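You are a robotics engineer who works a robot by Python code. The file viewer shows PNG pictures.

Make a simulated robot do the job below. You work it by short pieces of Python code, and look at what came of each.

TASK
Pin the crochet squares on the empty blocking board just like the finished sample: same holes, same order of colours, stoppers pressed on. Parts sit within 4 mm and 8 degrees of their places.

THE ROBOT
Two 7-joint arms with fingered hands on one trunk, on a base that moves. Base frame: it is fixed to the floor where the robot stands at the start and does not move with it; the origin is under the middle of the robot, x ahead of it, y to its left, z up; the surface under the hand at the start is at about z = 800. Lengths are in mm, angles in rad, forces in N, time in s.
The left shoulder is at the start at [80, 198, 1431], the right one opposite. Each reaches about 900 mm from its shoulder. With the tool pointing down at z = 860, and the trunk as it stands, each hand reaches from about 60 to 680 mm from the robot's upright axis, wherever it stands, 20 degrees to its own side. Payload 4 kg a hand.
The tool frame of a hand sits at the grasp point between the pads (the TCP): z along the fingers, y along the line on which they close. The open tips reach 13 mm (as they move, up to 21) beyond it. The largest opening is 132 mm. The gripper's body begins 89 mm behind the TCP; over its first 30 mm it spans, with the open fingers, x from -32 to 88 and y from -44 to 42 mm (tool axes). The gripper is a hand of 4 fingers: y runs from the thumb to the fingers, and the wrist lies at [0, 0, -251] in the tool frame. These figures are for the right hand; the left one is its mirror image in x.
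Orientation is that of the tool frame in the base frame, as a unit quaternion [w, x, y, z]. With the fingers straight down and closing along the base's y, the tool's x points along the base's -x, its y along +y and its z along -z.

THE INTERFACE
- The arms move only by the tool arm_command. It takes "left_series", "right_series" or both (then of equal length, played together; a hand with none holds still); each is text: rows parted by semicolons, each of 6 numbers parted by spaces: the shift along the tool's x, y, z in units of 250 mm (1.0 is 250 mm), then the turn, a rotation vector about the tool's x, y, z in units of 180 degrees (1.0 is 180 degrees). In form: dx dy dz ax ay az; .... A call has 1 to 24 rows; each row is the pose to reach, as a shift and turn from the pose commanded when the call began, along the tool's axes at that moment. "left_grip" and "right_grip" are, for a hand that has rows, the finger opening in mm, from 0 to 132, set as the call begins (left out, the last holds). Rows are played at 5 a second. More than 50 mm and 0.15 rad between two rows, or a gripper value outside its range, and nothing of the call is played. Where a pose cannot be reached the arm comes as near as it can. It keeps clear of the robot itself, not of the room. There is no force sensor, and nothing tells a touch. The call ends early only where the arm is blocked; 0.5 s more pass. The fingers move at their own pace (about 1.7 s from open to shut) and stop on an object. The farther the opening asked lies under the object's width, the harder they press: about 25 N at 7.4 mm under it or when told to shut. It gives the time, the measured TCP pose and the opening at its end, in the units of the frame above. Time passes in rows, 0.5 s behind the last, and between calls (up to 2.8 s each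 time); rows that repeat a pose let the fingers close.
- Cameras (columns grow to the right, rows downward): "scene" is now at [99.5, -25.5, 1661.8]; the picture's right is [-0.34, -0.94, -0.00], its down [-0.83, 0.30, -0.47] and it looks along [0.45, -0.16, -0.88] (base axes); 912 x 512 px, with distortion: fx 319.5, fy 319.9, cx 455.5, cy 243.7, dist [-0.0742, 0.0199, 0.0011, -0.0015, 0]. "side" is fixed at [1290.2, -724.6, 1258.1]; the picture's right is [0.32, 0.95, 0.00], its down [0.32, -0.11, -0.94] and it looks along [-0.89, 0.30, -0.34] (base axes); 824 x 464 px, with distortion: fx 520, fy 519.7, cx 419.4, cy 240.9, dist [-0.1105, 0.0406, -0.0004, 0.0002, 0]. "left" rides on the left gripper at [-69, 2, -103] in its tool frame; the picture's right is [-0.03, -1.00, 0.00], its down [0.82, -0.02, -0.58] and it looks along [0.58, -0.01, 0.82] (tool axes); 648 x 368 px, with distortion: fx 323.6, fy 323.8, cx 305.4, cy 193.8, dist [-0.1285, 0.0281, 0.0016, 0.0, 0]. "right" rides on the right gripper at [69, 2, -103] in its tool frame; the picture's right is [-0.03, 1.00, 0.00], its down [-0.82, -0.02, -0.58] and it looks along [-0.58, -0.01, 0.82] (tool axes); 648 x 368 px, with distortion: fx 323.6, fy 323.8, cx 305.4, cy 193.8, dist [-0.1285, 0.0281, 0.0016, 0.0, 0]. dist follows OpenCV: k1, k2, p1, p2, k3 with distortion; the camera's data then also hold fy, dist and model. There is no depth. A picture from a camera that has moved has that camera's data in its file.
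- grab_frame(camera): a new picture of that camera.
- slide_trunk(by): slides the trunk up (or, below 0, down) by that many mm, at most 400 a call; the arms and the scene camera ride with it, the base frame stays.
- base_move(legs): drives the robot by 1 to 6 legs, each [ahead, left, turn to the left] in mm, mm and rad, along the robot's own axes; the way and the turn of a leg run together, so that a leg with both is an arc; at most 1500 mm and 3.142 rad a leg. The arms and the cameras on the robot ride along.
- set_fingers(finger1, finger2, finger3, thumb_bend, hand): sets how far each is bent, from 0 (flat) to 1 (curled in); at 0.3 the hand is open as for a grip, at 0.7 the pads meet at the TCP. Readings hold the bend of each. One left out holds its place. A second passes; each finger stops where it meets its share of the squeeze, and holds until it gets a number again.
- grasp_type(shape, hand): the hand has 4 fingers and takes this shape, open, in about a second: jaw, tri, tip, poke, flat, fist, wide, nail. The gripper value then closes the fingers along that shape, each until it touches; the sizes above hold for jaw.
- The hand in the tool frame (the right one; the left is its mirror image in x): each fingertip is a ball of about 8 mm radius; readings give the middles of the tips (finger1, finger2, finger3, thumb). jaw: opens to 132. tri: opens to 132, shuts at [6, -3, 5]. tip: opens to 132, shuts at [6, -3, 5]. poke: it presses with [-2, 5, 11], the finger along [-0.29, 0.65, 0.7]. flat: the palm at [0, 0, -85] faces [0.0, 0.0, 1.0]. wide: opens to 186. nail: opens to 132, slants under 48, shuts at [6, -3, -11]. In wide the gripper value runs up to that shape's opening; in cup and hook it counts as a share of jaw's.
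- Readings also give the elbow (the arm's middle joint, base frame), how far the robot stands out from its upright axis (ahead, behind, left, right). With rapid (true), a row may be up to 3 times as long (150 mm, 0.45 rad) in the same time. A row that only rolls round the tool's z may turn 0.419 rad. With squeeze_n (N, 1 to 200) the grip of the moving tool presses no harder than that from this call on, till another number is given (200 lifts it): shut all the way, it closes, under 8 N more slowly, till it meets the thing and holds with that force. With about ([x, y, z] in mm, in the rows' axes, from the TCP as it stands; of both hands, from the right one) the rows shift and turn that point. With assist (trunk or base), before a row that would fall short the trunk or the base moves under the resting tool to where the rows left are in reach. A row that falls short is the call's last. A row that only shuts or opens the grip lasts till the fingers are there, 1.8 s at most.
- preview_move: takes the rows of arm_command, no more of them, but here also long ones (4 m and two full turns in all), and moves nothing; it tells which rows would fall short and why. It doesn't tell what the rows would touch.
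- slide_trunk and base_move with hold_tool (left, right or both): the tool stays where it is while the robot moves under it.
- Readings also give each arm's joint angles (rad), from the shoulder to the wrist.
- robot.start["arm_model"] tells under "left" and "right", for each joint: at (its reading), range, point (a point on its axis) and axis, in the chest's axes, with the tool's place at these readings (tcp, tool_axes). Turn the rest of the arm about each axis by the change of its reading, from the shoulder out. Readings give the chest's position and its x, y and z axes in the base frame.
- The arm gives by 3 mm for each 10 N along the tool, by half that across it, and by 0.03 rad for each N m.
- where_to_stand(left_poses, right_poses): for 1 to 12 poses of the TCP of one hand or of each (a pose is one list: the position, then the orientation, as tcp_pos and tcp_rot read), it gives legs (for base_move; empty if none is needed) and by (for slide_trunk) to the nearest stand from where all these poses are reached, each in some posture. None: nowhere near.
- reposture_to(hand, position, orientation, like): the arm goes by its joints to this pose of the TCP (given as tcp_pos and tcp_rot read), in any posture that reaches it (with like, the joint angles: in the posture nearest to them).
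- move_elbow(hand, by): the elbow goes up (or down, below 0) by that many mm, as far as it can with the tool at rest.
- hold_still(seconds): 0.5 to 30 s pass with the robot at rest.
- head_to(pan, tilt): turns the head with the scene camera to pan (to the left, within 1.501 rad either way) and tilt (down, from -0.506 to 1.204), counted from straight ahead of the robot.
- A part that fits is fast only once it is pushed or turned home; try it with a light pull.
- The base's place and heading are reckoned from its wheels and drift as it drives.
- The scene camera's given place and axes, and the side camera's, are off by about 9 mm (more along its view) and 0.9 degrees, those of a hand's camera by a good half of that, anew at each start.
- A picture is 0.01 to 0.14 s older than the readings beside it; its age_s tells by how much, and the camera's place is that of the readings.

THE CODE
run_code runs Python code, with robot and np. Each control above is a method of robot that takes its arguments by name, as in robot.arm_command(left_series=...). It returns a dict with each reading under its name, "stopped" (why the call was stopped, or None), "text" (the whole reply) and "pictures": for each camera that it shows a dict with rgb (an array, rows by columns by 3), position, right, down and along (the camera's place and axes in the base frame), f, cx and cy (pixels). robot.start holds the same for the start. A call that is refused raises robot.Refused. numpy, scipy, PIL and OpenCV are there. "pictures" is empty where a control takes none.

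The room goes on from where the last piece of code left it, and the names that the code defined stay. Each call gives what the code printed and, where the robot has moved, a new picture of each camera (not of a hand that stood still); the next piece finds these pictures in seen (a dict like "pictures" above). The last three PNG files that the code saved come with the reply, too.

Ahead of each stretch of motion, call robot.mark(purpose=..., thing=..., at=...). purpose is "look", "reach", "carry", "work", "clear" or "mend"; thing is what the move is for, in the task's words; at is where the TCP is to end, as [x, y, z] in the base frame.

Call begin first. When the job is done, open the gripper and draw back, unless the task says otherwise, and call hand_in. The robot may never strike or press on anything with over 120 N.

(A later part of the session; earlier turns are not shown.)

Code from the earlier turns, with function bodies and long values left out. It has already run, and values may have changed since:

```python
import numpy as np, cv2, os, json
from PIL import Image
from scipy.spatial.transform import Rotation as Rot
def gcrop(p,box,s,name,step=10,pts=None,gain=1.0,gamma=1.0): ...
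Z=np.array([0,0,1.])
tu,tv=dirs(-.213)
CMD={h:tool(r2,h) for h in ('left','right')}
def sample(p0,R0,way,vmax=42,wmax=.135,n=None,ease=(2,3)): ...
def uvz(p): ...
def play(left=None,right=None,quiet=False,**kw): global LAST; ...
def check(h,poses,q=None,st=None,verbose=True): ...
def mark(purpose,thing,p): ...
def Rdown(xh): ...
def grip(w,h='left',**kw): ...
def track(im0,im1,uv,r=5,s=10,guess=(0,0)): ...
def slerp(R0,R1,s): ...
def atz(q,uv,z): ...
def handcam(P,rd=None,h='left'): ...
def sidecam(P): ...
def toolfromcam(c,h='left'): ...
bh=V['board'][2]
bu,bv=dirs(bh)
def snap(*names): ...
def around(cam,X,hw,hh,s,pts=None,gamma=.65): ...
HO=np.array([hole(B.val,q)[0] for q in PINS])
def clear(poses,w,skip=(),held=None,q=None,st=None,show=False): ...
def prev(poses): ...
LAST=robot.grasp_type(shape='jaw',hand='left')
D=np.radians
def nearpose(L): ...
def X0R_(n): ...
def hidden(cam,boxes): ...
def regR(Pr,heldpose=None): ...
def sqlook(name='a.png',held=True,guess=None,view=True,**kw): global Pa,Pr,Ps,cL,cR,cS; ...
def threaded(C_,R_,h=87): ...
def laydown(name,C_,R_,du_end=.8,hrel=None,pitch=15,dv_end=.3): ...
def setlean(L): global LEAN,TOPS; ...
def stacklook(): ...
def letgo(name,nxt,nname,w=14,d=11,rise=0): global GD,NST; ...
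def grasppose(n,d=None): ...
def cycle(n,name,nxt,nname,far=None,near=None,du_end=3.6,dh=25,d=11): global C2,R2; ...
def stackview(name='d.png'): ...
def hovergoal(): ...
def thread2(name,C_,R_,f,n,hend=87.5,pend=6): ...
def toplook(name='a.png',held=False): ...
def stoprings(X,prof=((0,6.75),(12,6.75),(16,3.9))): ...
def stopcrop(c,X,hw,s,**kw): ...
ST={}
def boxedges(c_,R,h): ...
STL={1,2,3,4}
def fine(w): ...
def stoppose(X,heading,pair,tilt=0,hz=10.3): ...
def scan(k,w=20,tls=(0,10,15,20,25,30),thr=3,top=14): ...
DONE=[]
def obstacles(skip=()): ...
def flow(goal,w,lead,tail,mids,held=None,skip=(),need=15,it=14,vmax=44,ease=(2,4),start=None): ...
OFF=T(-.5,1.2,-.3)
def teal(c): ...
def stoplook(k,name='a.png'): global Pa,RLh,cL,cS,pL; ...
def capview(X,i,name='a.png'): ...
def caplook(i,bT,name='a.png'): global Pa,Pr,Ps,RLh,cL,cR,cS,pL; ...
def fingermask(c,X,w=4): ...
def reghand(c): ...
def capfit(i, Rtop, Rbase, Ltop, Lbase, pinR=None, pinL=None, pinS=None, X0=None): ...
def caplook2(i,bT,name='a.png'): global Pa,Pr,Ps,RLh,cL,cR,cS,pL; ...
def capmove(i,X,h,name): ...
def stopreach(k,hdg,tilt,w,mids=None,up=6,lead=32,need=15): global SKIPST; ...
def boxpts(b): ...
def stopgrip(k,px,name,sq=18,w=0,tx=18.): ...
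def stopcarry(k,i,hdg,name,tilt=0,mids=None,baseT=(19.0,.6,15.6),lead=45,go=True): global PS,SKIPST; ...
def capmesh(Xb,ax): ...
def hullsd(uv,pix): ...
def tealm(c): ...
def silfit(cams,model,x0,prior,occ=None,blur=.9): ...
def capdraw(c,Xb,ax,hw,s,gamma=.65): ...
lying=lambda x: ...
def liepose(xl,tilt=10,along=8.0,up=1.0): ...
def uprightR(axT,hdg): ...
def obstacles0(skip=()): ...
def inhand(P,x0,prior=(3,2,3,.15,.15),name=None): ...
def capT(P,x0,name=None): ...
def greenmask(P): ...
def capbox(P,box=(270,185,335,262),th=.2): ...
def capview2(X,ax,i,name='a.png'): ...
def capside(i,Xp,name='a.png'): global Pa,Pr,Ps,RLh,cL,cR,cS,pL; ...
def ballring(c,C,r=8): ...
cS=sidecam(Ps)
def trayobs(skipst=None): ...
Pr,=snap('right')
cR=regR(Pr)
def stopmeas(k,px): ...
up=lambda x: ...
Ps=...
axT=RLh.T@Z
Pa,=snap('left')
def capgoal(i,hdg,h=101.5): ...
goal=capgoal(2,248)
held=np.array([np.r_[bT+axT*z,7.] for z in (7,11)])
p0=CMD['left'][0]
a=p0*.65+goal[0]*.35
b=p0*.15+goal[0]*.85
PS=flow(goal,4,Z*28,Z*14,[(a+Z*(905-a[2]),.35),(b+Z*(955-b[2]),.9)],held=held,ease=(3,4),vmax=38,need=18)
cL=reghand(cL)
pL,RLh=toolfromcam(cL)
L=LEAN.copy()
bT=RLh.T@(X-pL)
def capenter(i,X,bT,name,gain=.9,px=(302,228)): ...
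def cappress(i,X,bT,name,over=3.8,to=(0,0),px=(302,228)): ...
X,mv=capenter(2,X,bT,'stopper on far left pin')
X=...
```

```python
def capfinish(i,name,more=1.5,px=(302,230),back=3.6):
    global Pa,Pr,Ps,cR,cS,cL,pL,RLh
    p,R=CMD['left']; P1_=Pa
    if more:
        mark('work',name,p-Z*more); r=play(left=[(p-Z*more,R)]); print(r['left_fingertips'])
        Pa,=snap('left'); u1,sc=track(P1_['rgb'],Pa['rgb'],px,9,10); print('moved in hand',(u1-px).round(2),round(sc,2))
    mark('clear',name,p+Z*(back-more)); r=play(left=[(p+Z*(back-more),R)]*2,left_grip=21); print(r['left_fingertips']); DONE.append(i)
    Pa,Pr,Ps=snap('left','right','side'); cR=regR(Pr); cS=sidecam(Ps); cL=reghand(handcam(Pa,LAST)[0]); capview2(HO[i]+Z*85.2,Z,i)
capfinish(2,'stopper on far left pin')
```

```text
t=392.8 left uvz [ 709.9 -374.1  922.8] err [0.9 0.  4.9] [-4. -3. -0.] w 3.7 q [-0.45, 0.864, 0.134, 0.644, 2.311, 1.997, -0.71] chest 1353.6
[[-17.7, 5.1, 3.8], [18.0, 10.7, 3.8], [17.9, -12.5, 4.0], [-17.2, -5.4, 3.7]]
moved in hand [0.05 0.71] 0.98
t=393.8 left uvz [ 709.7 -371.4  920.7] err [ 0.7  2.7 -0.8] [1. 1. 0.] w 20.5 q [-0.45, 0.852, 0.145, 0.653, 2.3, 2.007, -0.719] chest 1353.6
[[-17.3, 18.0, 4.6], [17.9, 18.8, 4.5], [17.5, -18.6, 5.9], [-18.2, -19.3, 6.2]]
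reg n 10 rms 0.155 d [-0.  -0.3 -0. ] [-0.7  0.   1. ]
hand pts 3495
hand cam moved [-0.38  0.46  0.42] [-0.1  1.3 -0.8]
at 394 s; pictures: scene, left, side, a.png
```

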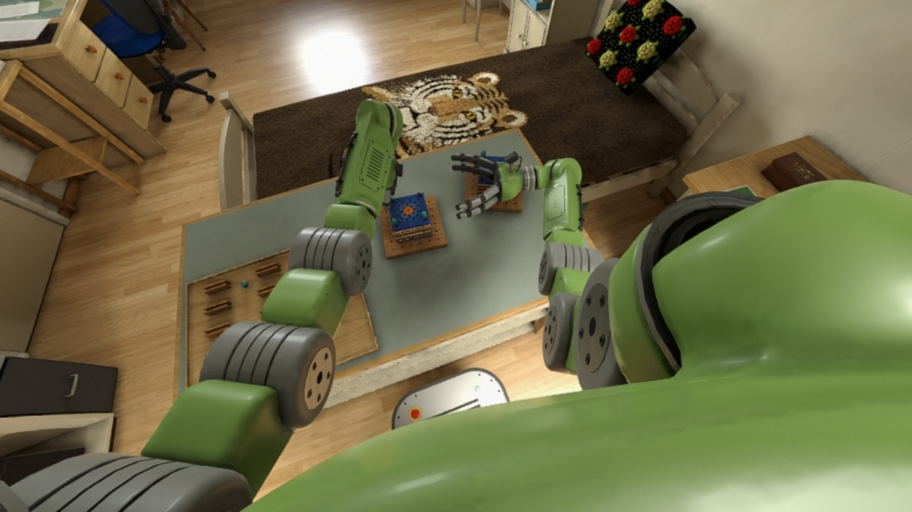

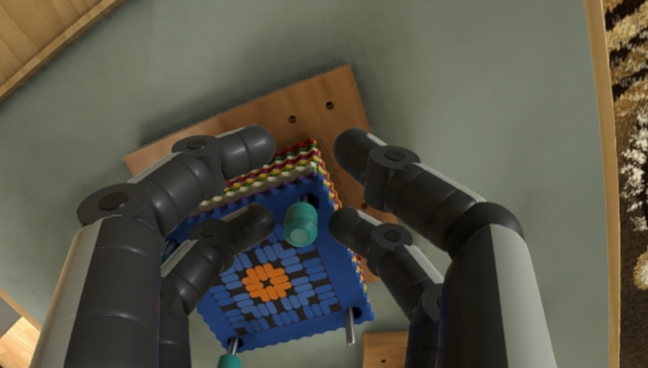

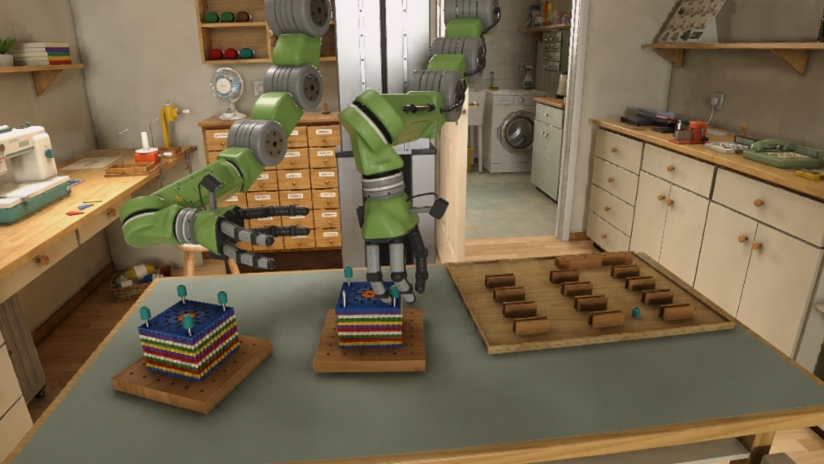

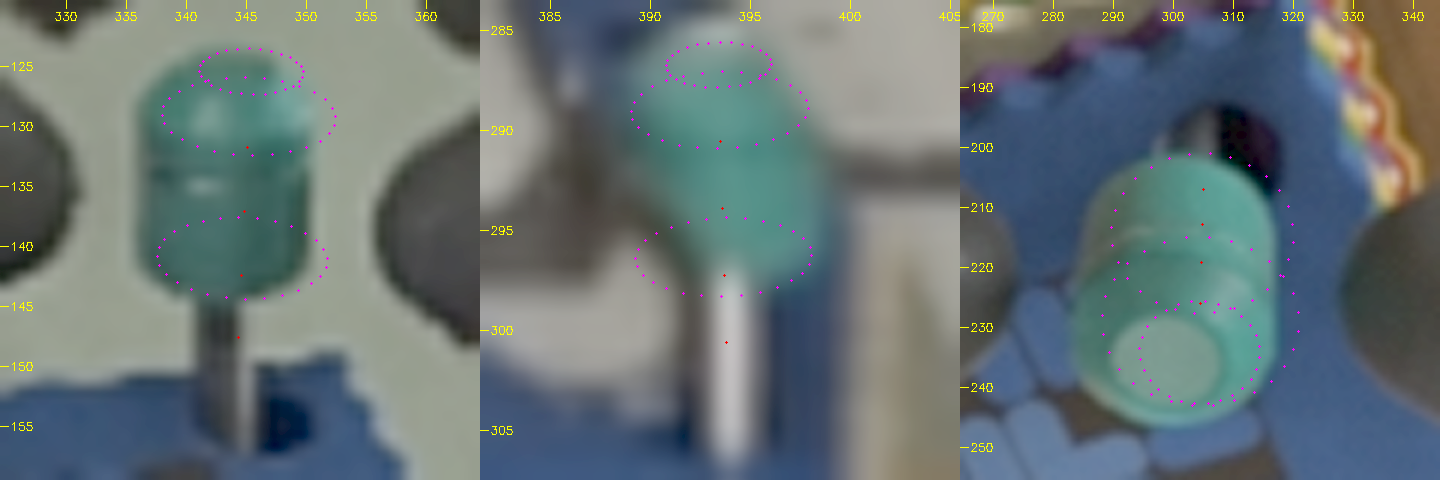

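```python
L=LEAN.copy(); L[2]=(-1.9,.5); setlean(L)
SKIPST=3; p,R=CMD['left']
pg,Rg=stoppose(ST[3],D(321)-.213,1,0,hz=9.9); goal=(pg+Z*10-OFF,Rg)
st0=(p+Z*13,R); a=p*.85+goal[0]*.15; b=p*.3+goal[0]*.7
ps=flow(goal,21,Z*22,Z*45,[(a+Z*(962-a[2]),.12),(b+Z*(915-b[2]),.75)],ease=(1.5,4),vmax=42,need=16,start=st0)
PS=[st0]+ps; o=clear(PS,21,show=True); print(prev(PS))
```

```text
cost 13.4
0 [ 709. -374.  934.] cap2 -0.9 e 0.0 dq 0.03 [-0.45  0.88  0.14  0.63  2.29  2.03 -0.73]
1 [ 706. -357.  950.] cap2 11.3 e 0.0 dq 0.12 [-0.43  0.8   0.24  0.7   2.23  2.15 -0.78]
2 [ 699. -317.  941.] cap2 30.4 e 0.1 dq 0.12 [-0.36  0.68  0.31  0.8   2.2   2.22 -0.77]
3 [ 692. -278.  935.] cap2 67.4 e 0.0 dq 0.09 [-0.29  0.59  0.36  0.87  2.18  2.27 -0.76]
4 [ 686. -238.  930.] t_hold03 99.4 e 0.0 dq 0.07 [-0.22  0.52  0.39  0.93  2.16  2.31 -0.74]
5 [ 681. -198.  925.] t_hold03 88.2 e 0.0 dq 0.08 [-0.14  0.46  0.41  0.97  2.16  2.34 -0.71]
6 [ 675. -158.  921.] t_hold03 80.1 e 0.0 dq 0.08 [-0.06  0.43  0.42  1.01  2.17  2.35 -0.68]
7 [ 669. -118.  915.] t_hold03 75.2 e 0.0 dq 0.08 [ 0.02  0.41  0.42  1.03  2.18  2.35 -0.64]
8 [662. -79. 909.] t_hold03 71.1 e 0.0 dq 0.08 [ 0.11  0.4   0.4   1.04  2.21  2.34 -0.58]
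9 [655. -39. 902.] t_hold13 63.6 e 0.0 dq 0.09 [ 0.19  0.41  0.38  1.05  2.24  2.31 -0.52]
10 [647.  -1. 893.] t_hold13 54.4 e 0.0 dq 0.08 [ 0.28  0.43  0.34  1.04  2.29  2.27 -0.45]
11 [639.  37. 879.] t_hold13 42.2 e 0.0 dq 0.09 [ 0.36  0.47  0.28  1.01  2.35  2.2  -0.36]
12 [634.  59. 859.] t_hold13 28.3 e 0.0 dq 0.1 [ 0.41  0.51  0.21  0.97  2.42  2.1  -0.27]
13 [632.  68. 841.] t_hold22 16.9 e 0.0 dq 0.09 [ 0.42  0.55  0.16  0.93  2.47  2.01 -0.21]
14 [632.  69. 831.] t_hold23 12.0 e 0.0 dq 0.05 [ 0.43  0.56  0.14  0.91  2.5   1.97 -0.19]
rows 15 ik 0.1 dq 0.12 [((np.float64(-0.9), 0), 'cap2'), ((np.float64(8.3), 0), 'pin44'), ((np.float64(12.0), 14), 't_hold23'), ((np.float64(14.0), 14), 't_hold22')]
True
at 394 s; pictures: scene, side
```

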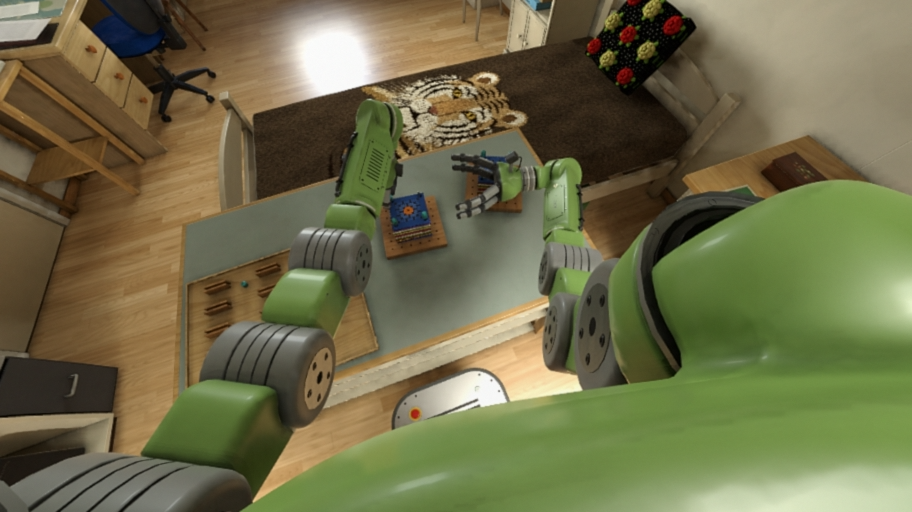

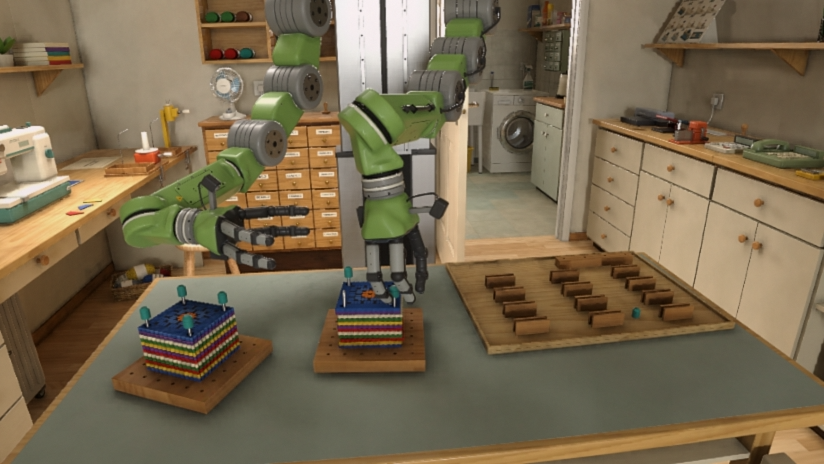

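```python
ps2=[(p+Z*11,R),(p+Z*25+tv*4,R),(ps[0][0]+tv*10+Z*2,slerp(ps[0][1],ps[1][1],.25))]+[(ps[1][0]+Z*4+tv*4,ps[1][1])]+ps[2:]; clear(ps2,21)
mark('reach','stopper',ps2[-1][0]); r=play(left=ps2); print(r['left_fingertips']); stoplook(3)
Pr,=snap('right'); cR=regR(Pr)
Image.fromarray(np.hstack([capdraw(cR,HO[2]+Z*85.2,Z,20,12),capdraw(cS,HO[2]+Z*85.2,Z,12,20),around(cR,HO[3]+Z*88,20,20,12,pts=np.array([HO[3]+Z*95,HO[3]+Z*85])),around(cS,HO[3]+Z*88,12,12,20,pts=np.array([HO[3]+Z*95,HO[3]+Z*85]))])).save('b.png')
```

```text
rows 16 ik 0.0 dq 0.11 [((np.float64(-1.9), 0), 'cap2'), ((np.float64(7.0), 0), 'pin44'), ((np.float64(12.0), 15), 't_hold23'), ((np.float64(14.0), 15), 't_hold22')]
t=398.3 left uvz [632.1  71.  830.5] err [ 0.3  2.4 -0.5] [-1.  4.  0.] w 19.9 q [0.433, 0.557, 0.14, 0.927, 2.491, 1.988, -0.199] chest 1352.0
[[-18.5, 19.6, 5.1], [17.9, 18.8, 4.5], [17.5, -18.6, 5.9], [-18.2, -19.3, 6.2]]
stopper in tool [18.3  1.5 25. ] top face at [[298.3 218.3]]
reg n 11 rms 0.15 d [1.  0.5 0.1] [-0.3 -0.7  0.4]
at 398 s; pictures: scene, left, side, a.png, b.png
```

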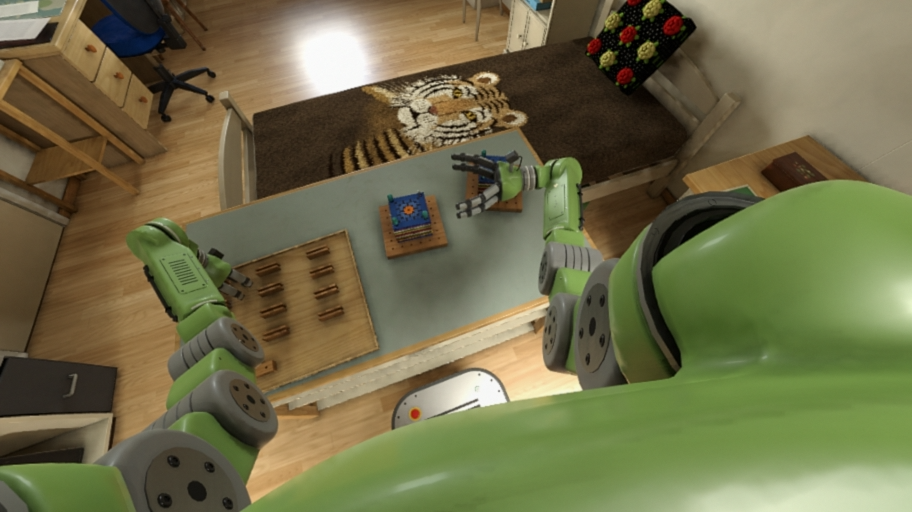

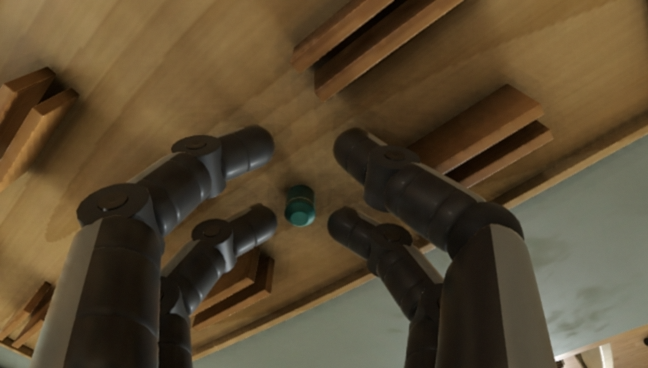

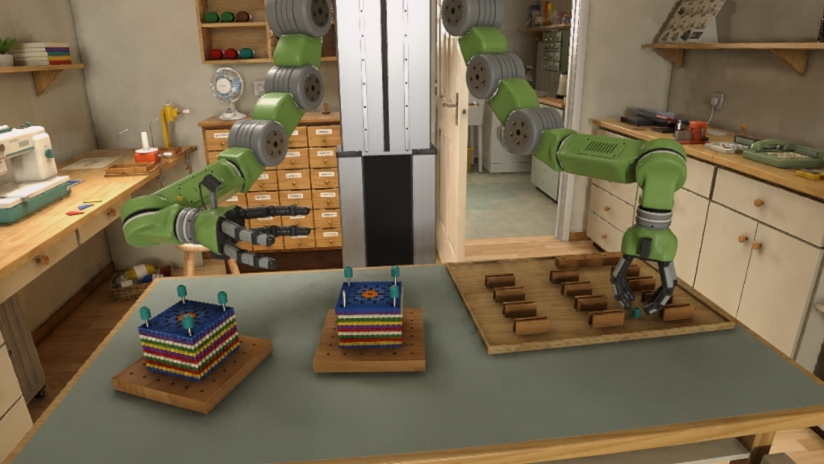

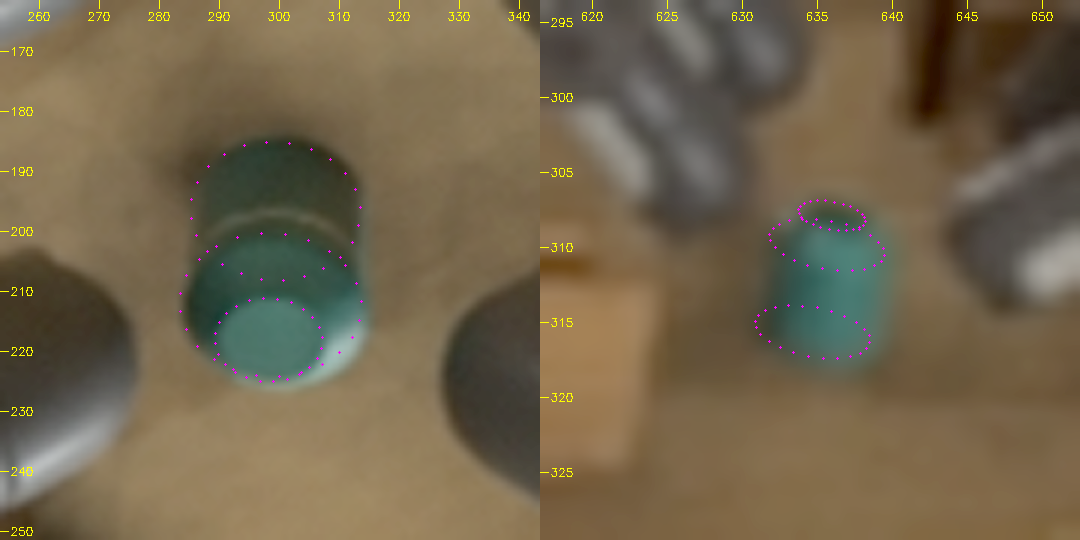

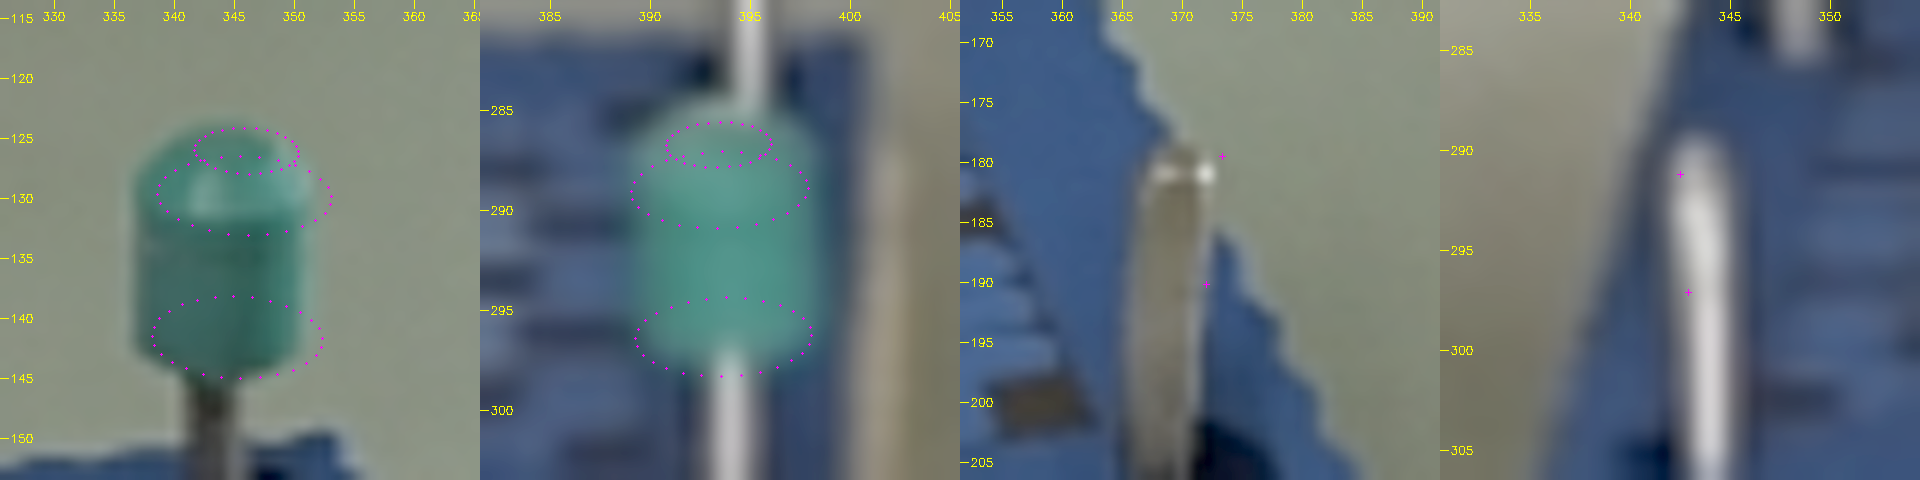

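```python
Xs,mid=stopmeas(3,(298.5,218.0)); xh=RLh[:,0]*[1,1,0]; xh/=np.linalg.norm(xh)
p,R=CMD['left']; d=Xs+Z*(9.9+3)-mid; print(uvz(d).round(1))
mark('reach','stopper',p+d-Z*3); r=play(left=[(p+d*[1,1,.55],R),(p+d,R)]); stoplook(3)
```

```text
stopper [645.   58.9 805.8] from pinch middle: x,y,height -0.06 1.36 19.98
[-0.9 -1.1 -7.1]
t=398.9 left uvz [630.5  68.5 822.8] err [-0.3  1.  -1.1] [-3.  5.  0.] w 19.9 q [0.429, 0.553, 0.129, 0.923, 2.503, 1.963, -0.183] chest 1352.0
stopper in tool [17.5 -2.2 17.1] top face at [[306.6 229.1]]
at 399 s; pictures: scene, left, side, a.png
```

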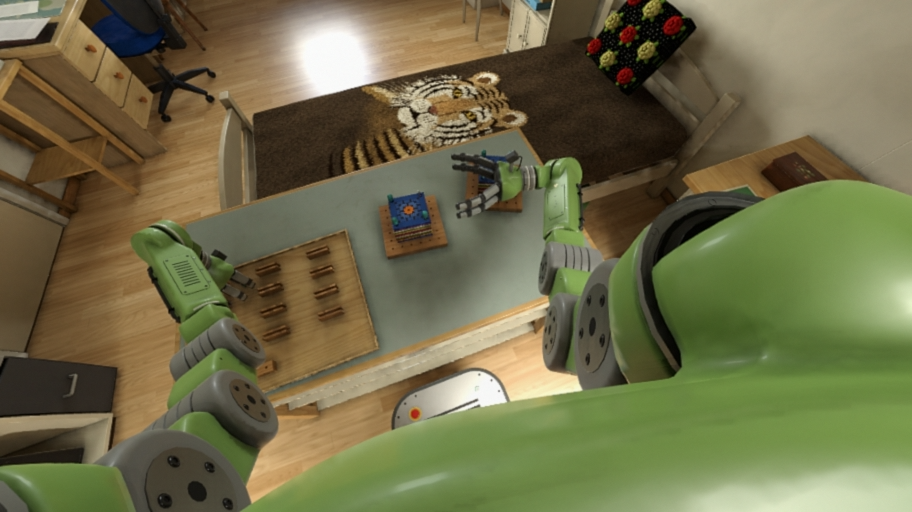

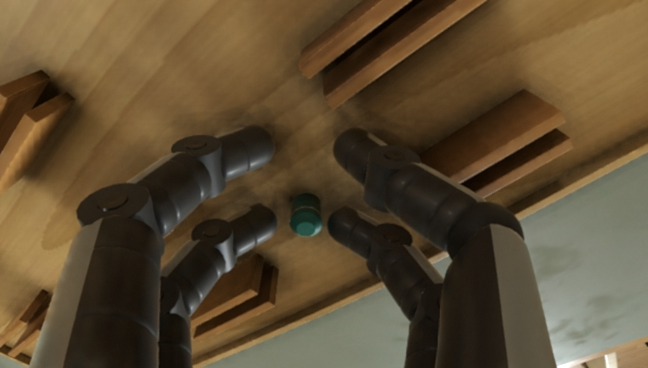

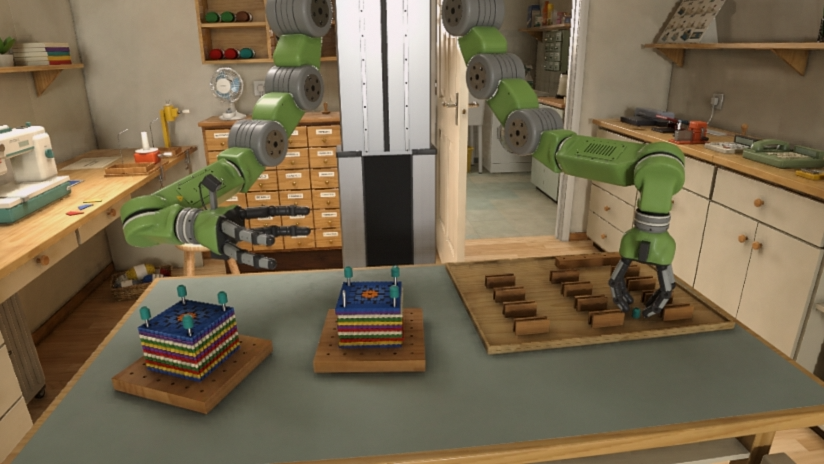

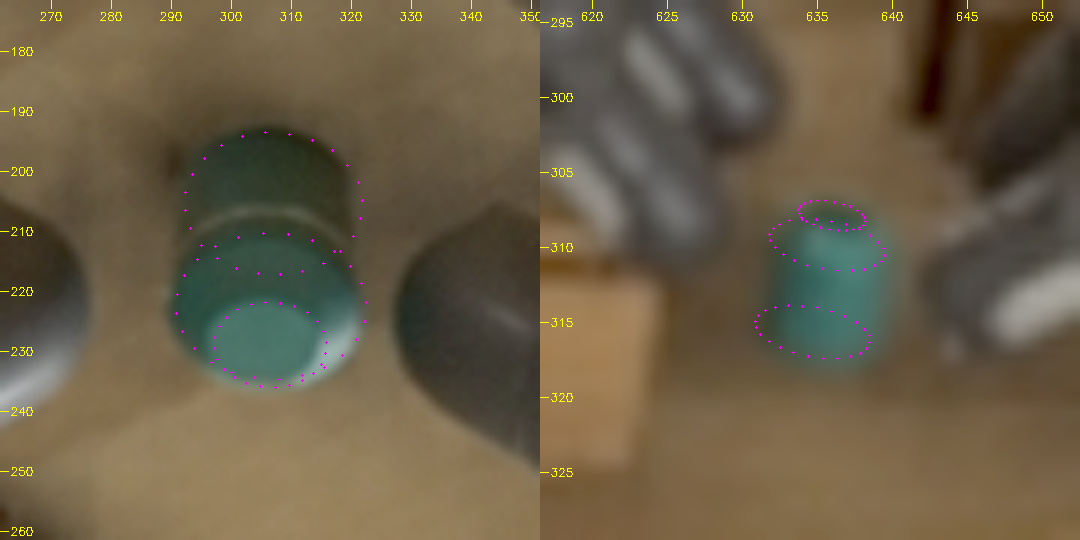

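```python
Xs,mid=stopmeas(3,(305.4,228.3))
p,R=CMD['left']; d=(Xs+Z*9.9-mid)*[.8,.8,1]; print(uvz(d).round(1))
mark('reach','stopper',p+d); r=play(left=[(p+d,R)]); stoplook(3); Pop=Pa
```

```text
stopper [644.4  58.6 805.8] from pinch middle: x,y,height -1.09 -1.74 12.15
[ 0.2  1.6 -2.2]
t=399.4 left uvz [630.9  70.2 821.6] err [-0.  1. -0.] [-1.  4.  0.] w 19.9 q [0.433, 0.562, 0.122, 0.913, 2.51, 1.95, -0.18] chest 1352.0
stopper in tool [18.2  0.4 15.8] top face at [[300.3 232.3]]
at 399 s; pictures: scene, side, a.png
```

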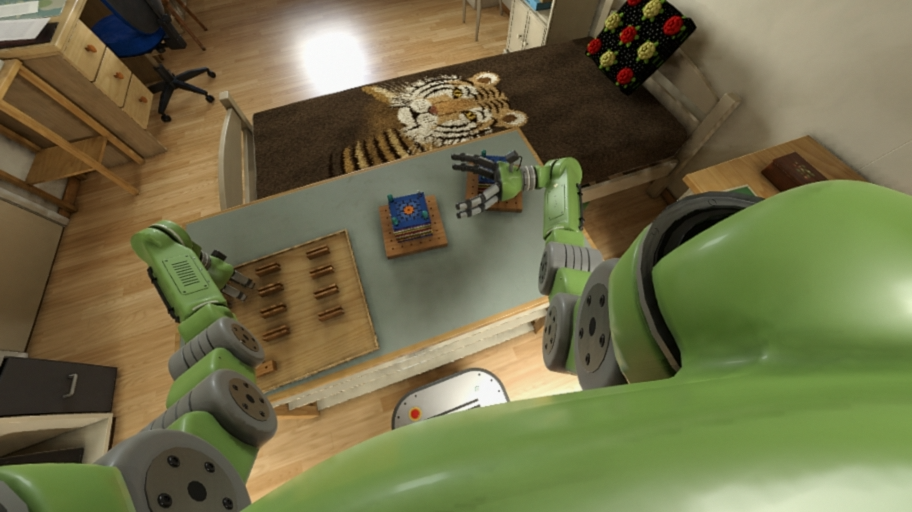

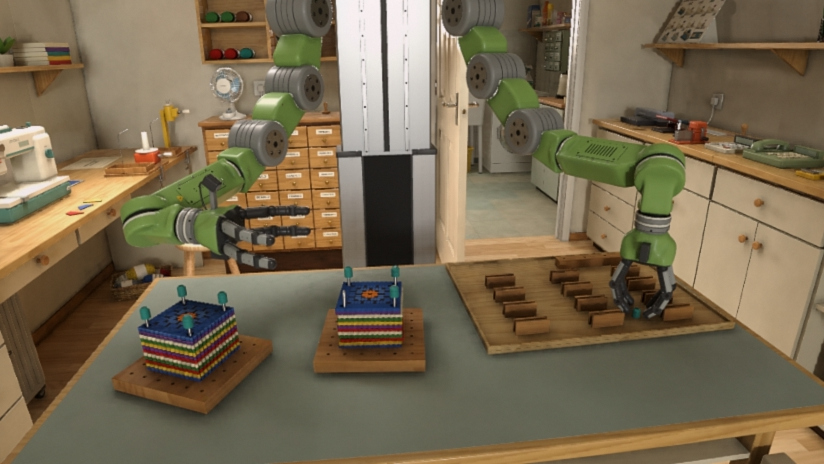

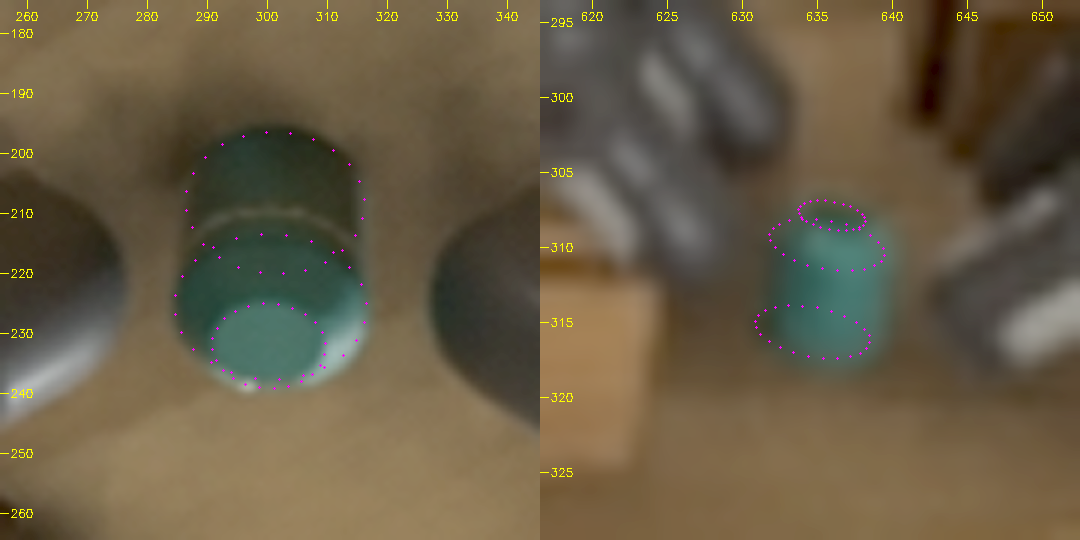

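```python
Xs,mid=stopmeas(3,(300.1,231.6))
r=grip(0,squeeze_n=7); print(r['left_fingertips']); ft=np.array(r['left_fingertips'])
Pa,Ps=snap('left','side'); cL,pL,RLh=handcam(Pa,LAST); Pg=Pa
Image.fromarray(np.hstack([gcrop(P_,(240,170,370,270),5,None,10,gamma=.6) for P_ in (Pop,Pa)])).save('a.png')
```

```text
stopper [644.7  58.9 805.8] from pinch middle: x,y,height -0.37 0.42 10.83
t=400.9 left uvz [630.7  70.  821.4] err [-0.3  0.8 -0.2] [-1.  4.  0.] w 3.1 q [0.433, 0.562, 0.122, 0.915, 2.51, 1.951, -0.18] chest 1352.0
[[-18.5, 6.1, 3.8], [18.1, 12.3, 5.3], [17.7, -13.4, 5.7], [-17.4, -6.1, 4.5]]
at 401 s; pictures: scene, left, side, a.png
```

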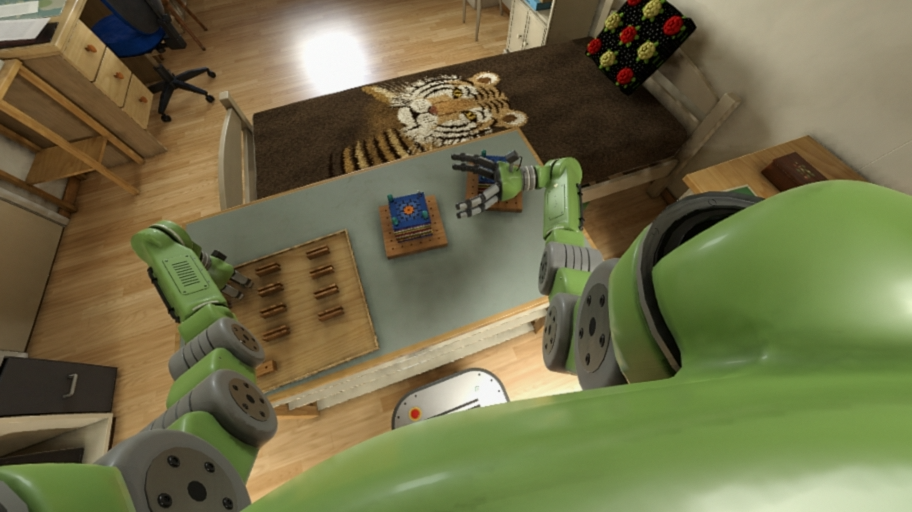

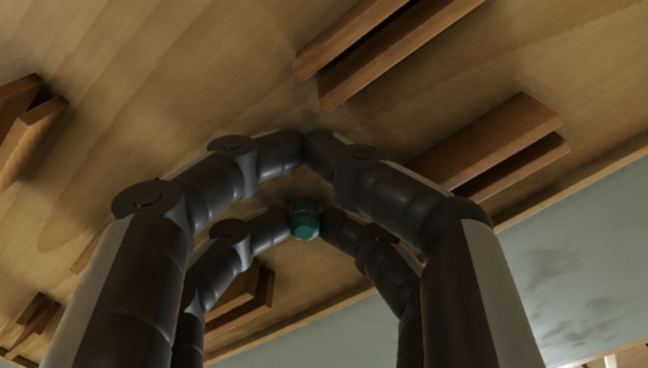

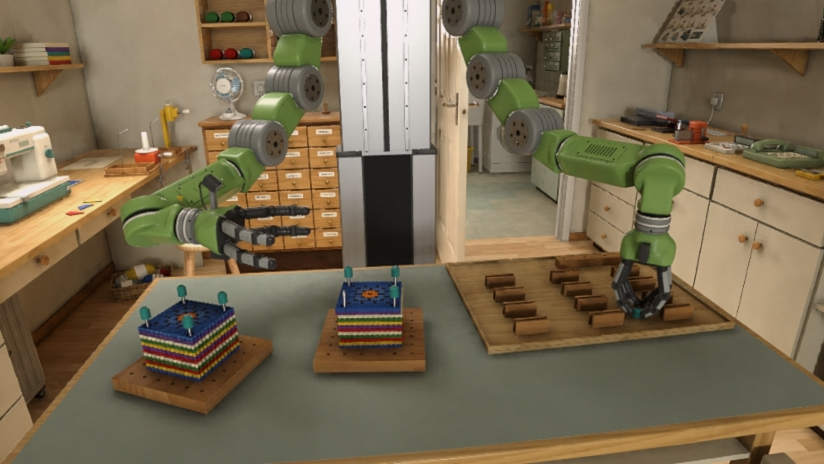

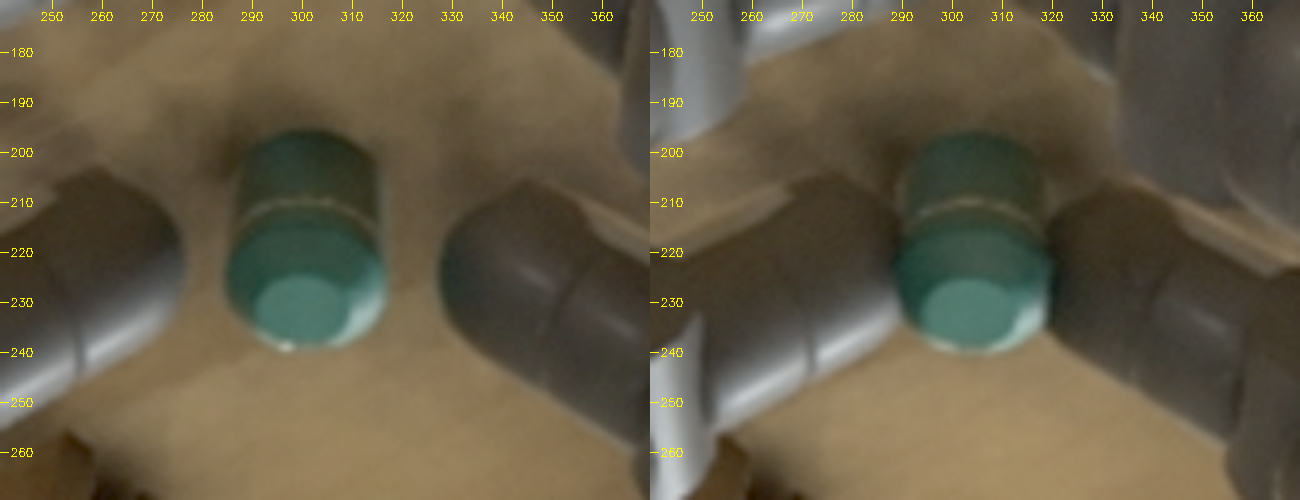

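```python
axT=RLh.T@Z; Xg=atz(cL,(303.4,232.1),805.8+16.3)-Z*16.3; bT=RLh.T@(Xg-pL); print(bT.round(1),axT.round(3)); STL.discard(3); SKIPST=None
def capgoal(i,hdg,h=101.5,lean=0):
    R=Rdown(D(hdg)+bh); a=R@axT; v=np.cross(a,Z); R=Rot.from_rotvec(v).as_matrix()@R if np.linalg.norm(v)<.05 else Rot.from_rotvec(v/np.linalg.norm(v)*np.arcsin(np.linalg.norm(v))).as_matrix()@R
    return HO[i]+LEAN[i]@np.array([bu,bv])+Z*h-R@bT-OFF,R
for hdg in (260,270,280,290,300,310):
    g=capgoal(3,hdg,79); ps=sample(*CMD['left'],[(CMD['left'][0]+Z*120,CMD['left'][1]),(g[0]+Z*50,g[1]),g]); o=check('left',ps,verbose=False); print(hdg,uvz(g[0]).round(0),round(max(x[0] for x in o),1),o[-1][2],prev(ps))
```

```text
[17.6 -0.9 15.6] [-0.  0. -1.]
260 [ 697. -446.  915.] 2.0 [-0.49  1.28 -0.21  0.33  2.64  1.68 -0.29] True
270 [ 694. -445.  915.] 0.1 [-0.5   1.24 -0.18  0.37  2.62  1.72 -0.14] True
280 [ 690. -445.  915.] 0.1 [-0.5   1.15 -0.14  0.47  2.58  1.81  0.  ] True
290 [ 687. -446.  915.] 0.1 [-0.5   1.11 -0.12  0.53  2.56  1.85  0.16] True
300 [ 685. -447.  915.] 0.1 [-0.51  1.09 -0.11  0.57  2.54  1.88  0.32] True
310 [ 682. -449.  915.] 0.1 [-0.51  1.07 -0.11  0.6   2.53  1.9   0.49] True
at 401 s; pictures: scene, side
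```

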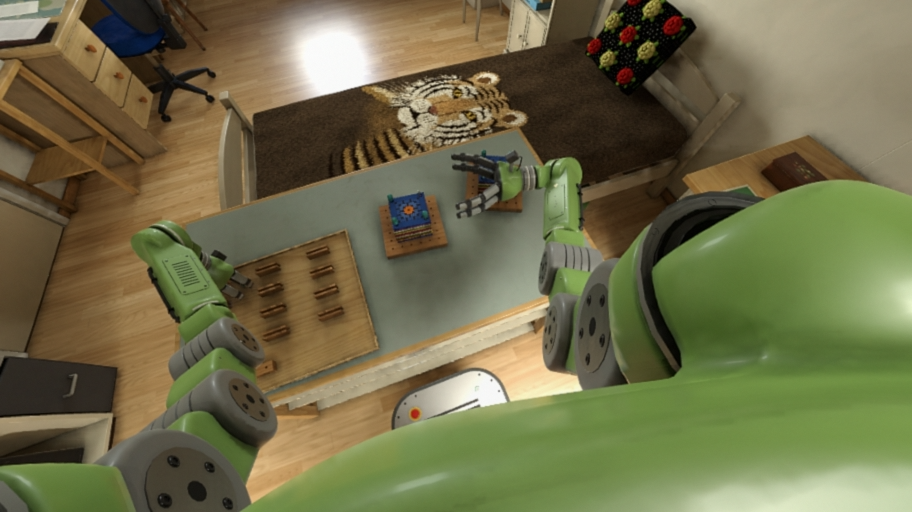

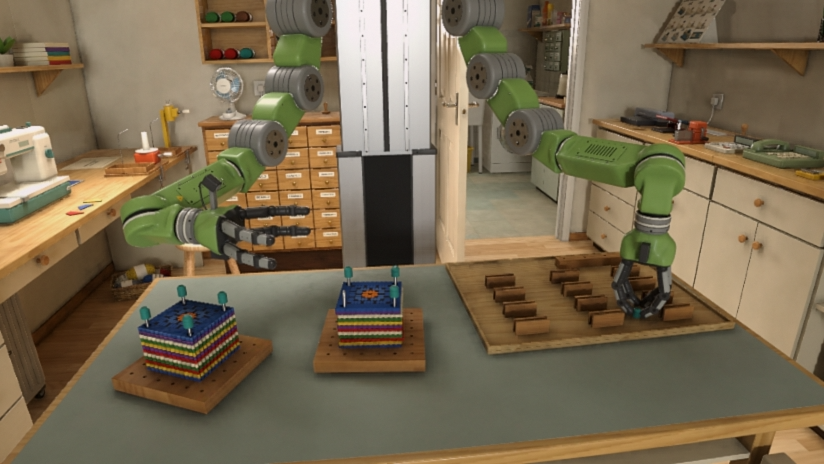

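```python
goal=capgoal(3,283); held=np.array([np.r_[bT+axT*z,7.] for z in (6,11)]); p0=CMD['left'][0]
a=p0*.55+goal[0]*.45; b=p0*.15+goal[0]*.85
PS=flow(goal,4,Z*48,Z*18,[(a+Z*(925-a[2]),.45),(b+Z*(965-b[2]),.9)],held=held,ease=(4,4),vmax=38,need=19); o=clear(PS,4,held=held,show=True); ok=prev(PS); print(ok)
```

```text
cost 15.2
0 [631.  68. 831.] t_hold22 10.8 e 0.0 dq 0.03 [ 0.43  0.56  0.14  0.93  2.49  1.98 -0.19]
1 [632.  58. 847.] t_hold13 19.5 e 0.0 dq 0.08 [ 0.41  0.52  0.18  0.97  2.44  2.06 -0.23]
2 [634.  35. 862.] t_hold13 21.5 e 0.0 dq 0.09 [ 0.37  0.47  0.23  1.03  2.39  2.16 -0.28]
3 [638.   1. 875.] t_hold13 33.7 e 0.0 dq 0.09 [ 0.3   0.43  0.28  1.08  2.34  2.24 -0.32]
4 [641. -36. 883.] t_hold13 42.1 e 0.0 dq 0.07 [ 0.23  0.39  0.32  1.11  2.3   2.3  -0.34]
5 [645. -72. 889.] t_hold13 53.2 e 0.0 dq 0.07 [ 0.16  0.37  0.34  1.13  2.27  2.34 -0.35]
6 [ 648. -109.  894.] t_hold03 52.6 e 0.0 dq 0.07 [ 0.08  0.37  0.36  1.13  2.26  2.37 -0.35]
7 [ 651. -146.  900.] t_hold03 58.7 e 0.0 dq 0.07 [ 0.01  0.37  0.37  1.13  2.24  2.39 -0.35]
8 [ 654. -182.  907.] t_hold03 67.2 e 0.0 dq 0.07 [-0.06  0.39  0.37  1.12  2.23  2.41 -0.35]
9 [ 657. -218.  915.] t_hold03 78.3 e 0.0 dq 0.07 [-0.13  0.41  0.38  1.1   2.22  2.42 -0.35]
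10 [ 660. -254.  925.] cap1 79.8 e 0.0 dq 0.07 [-0.2   0.45  0.38  1.07  2.21  2.43 -0.36]
11 [ 662. -290.  936.] cap1 49.8 e 0.0 dq 0.06 [-0.26  0.49  0.37  1.03  2.2   2.44 -0.37]
12 [ 665. -326.  945.] cap1 28.8 e 0.0 dq 0.07 [-0.33  0.56  0.35  0.98  2.21  2.43 -0.36]
13 [ 670. -362.  952.] cap2 18.3 e 0.0 dq 0.09 [-0.39  0.66  0.29  0.91  2.25  2.37 -0.31]
14 [ 678. -398.  955.] cap2 20.4 e 0.1 dq 0.13 [-0.44  0.79  0.2   0.82  2.32  2.27 -0.23]
15 [ 685. -425.  953.] cap2 19.6 e 0.1 dq 0.13 [-0.47  0.92  0.1   0.71  2.4   2.15 -0.13]
16 [ 689. -442.  946.] pin41 14.0 e 0.0 dq 0.13 [-0.49  1.03  0.    0.61  2.47  2.02 -0.06]
17 [ 690. -445.  938.] pin41 5.8 e 0.0 dq 0.07 [-0.5   1.07 -0.04  0.57  2.5   1.96 -0.02]
rows 18 ik 0.1 dq 0.13 [((np.float64(5.8), 17), 'pin41'), ((np.float64(10.8), 0), 't_hold22'), ((np.float64(14.2), 0), 'table'), ((np.float64(15.4), 0), 't_hold23')]
True
at 401 s; pictures: scene, side
```

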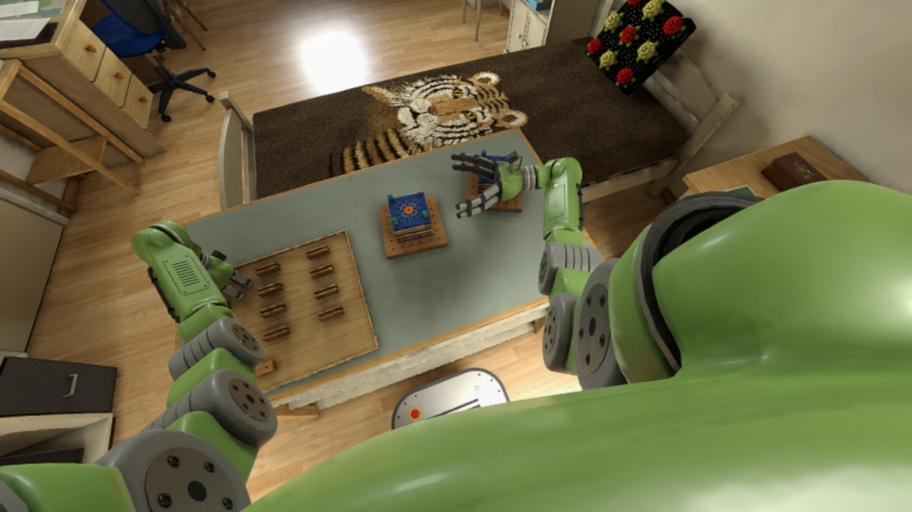

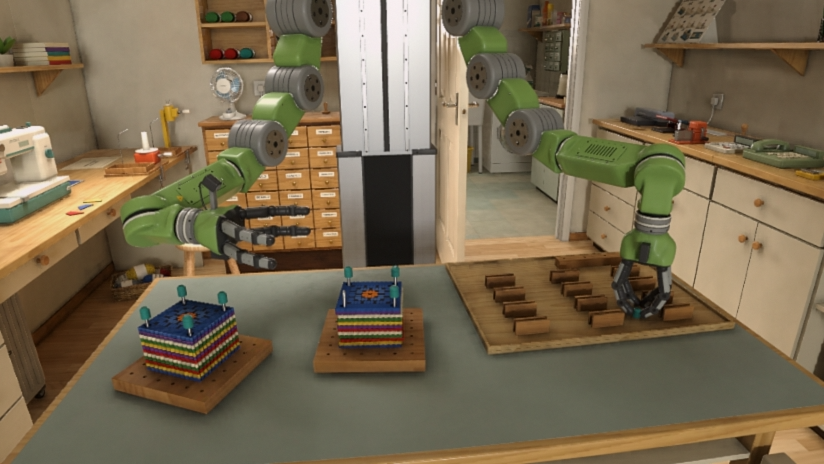

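```python
mark('carry','stopper to far right pin',goal[0]); r=play(left=PS); print(r['left_fingertips'])
X=caplook(3,bT)
tp=HO[3]+LEAN[3]@np.array([bu,bv])+Z*95
Image.fromarray(np.hstack([around(cR,tp+Z*6,18,26,17,gamma=.6),cv2.copyMakeBorder(around(cL,tp+Z*8,34,49,9,gamma=.65),0,2,0,0,cv2.BORDER_CONSTANT)])).save('b.png')
```

```text
t=405.6 left uvz [ 691.1 -445.   936.2] err [ 1.5  0.5 -1.4] [ 4. -2.  4.] w 3.0 q [-0.499, 1.011, 0.016, 0.607, 2.477, 2.004, -0.04] chest 1352.1
[[-18.5, 6.1, 3.8], [18.1, 12.3, 5.3], [17.7, -13.4, 5.7], [-19.1, -5.8, 4.3]]
reg n 12 rms 0.1 d [0.4 0.2 0.4] [ 0.1 -0.9  0.2]
nominal base [ -1.3   2.6 101. ]
at 406 s; pictures: scene, left, side, a.png, b.png
```

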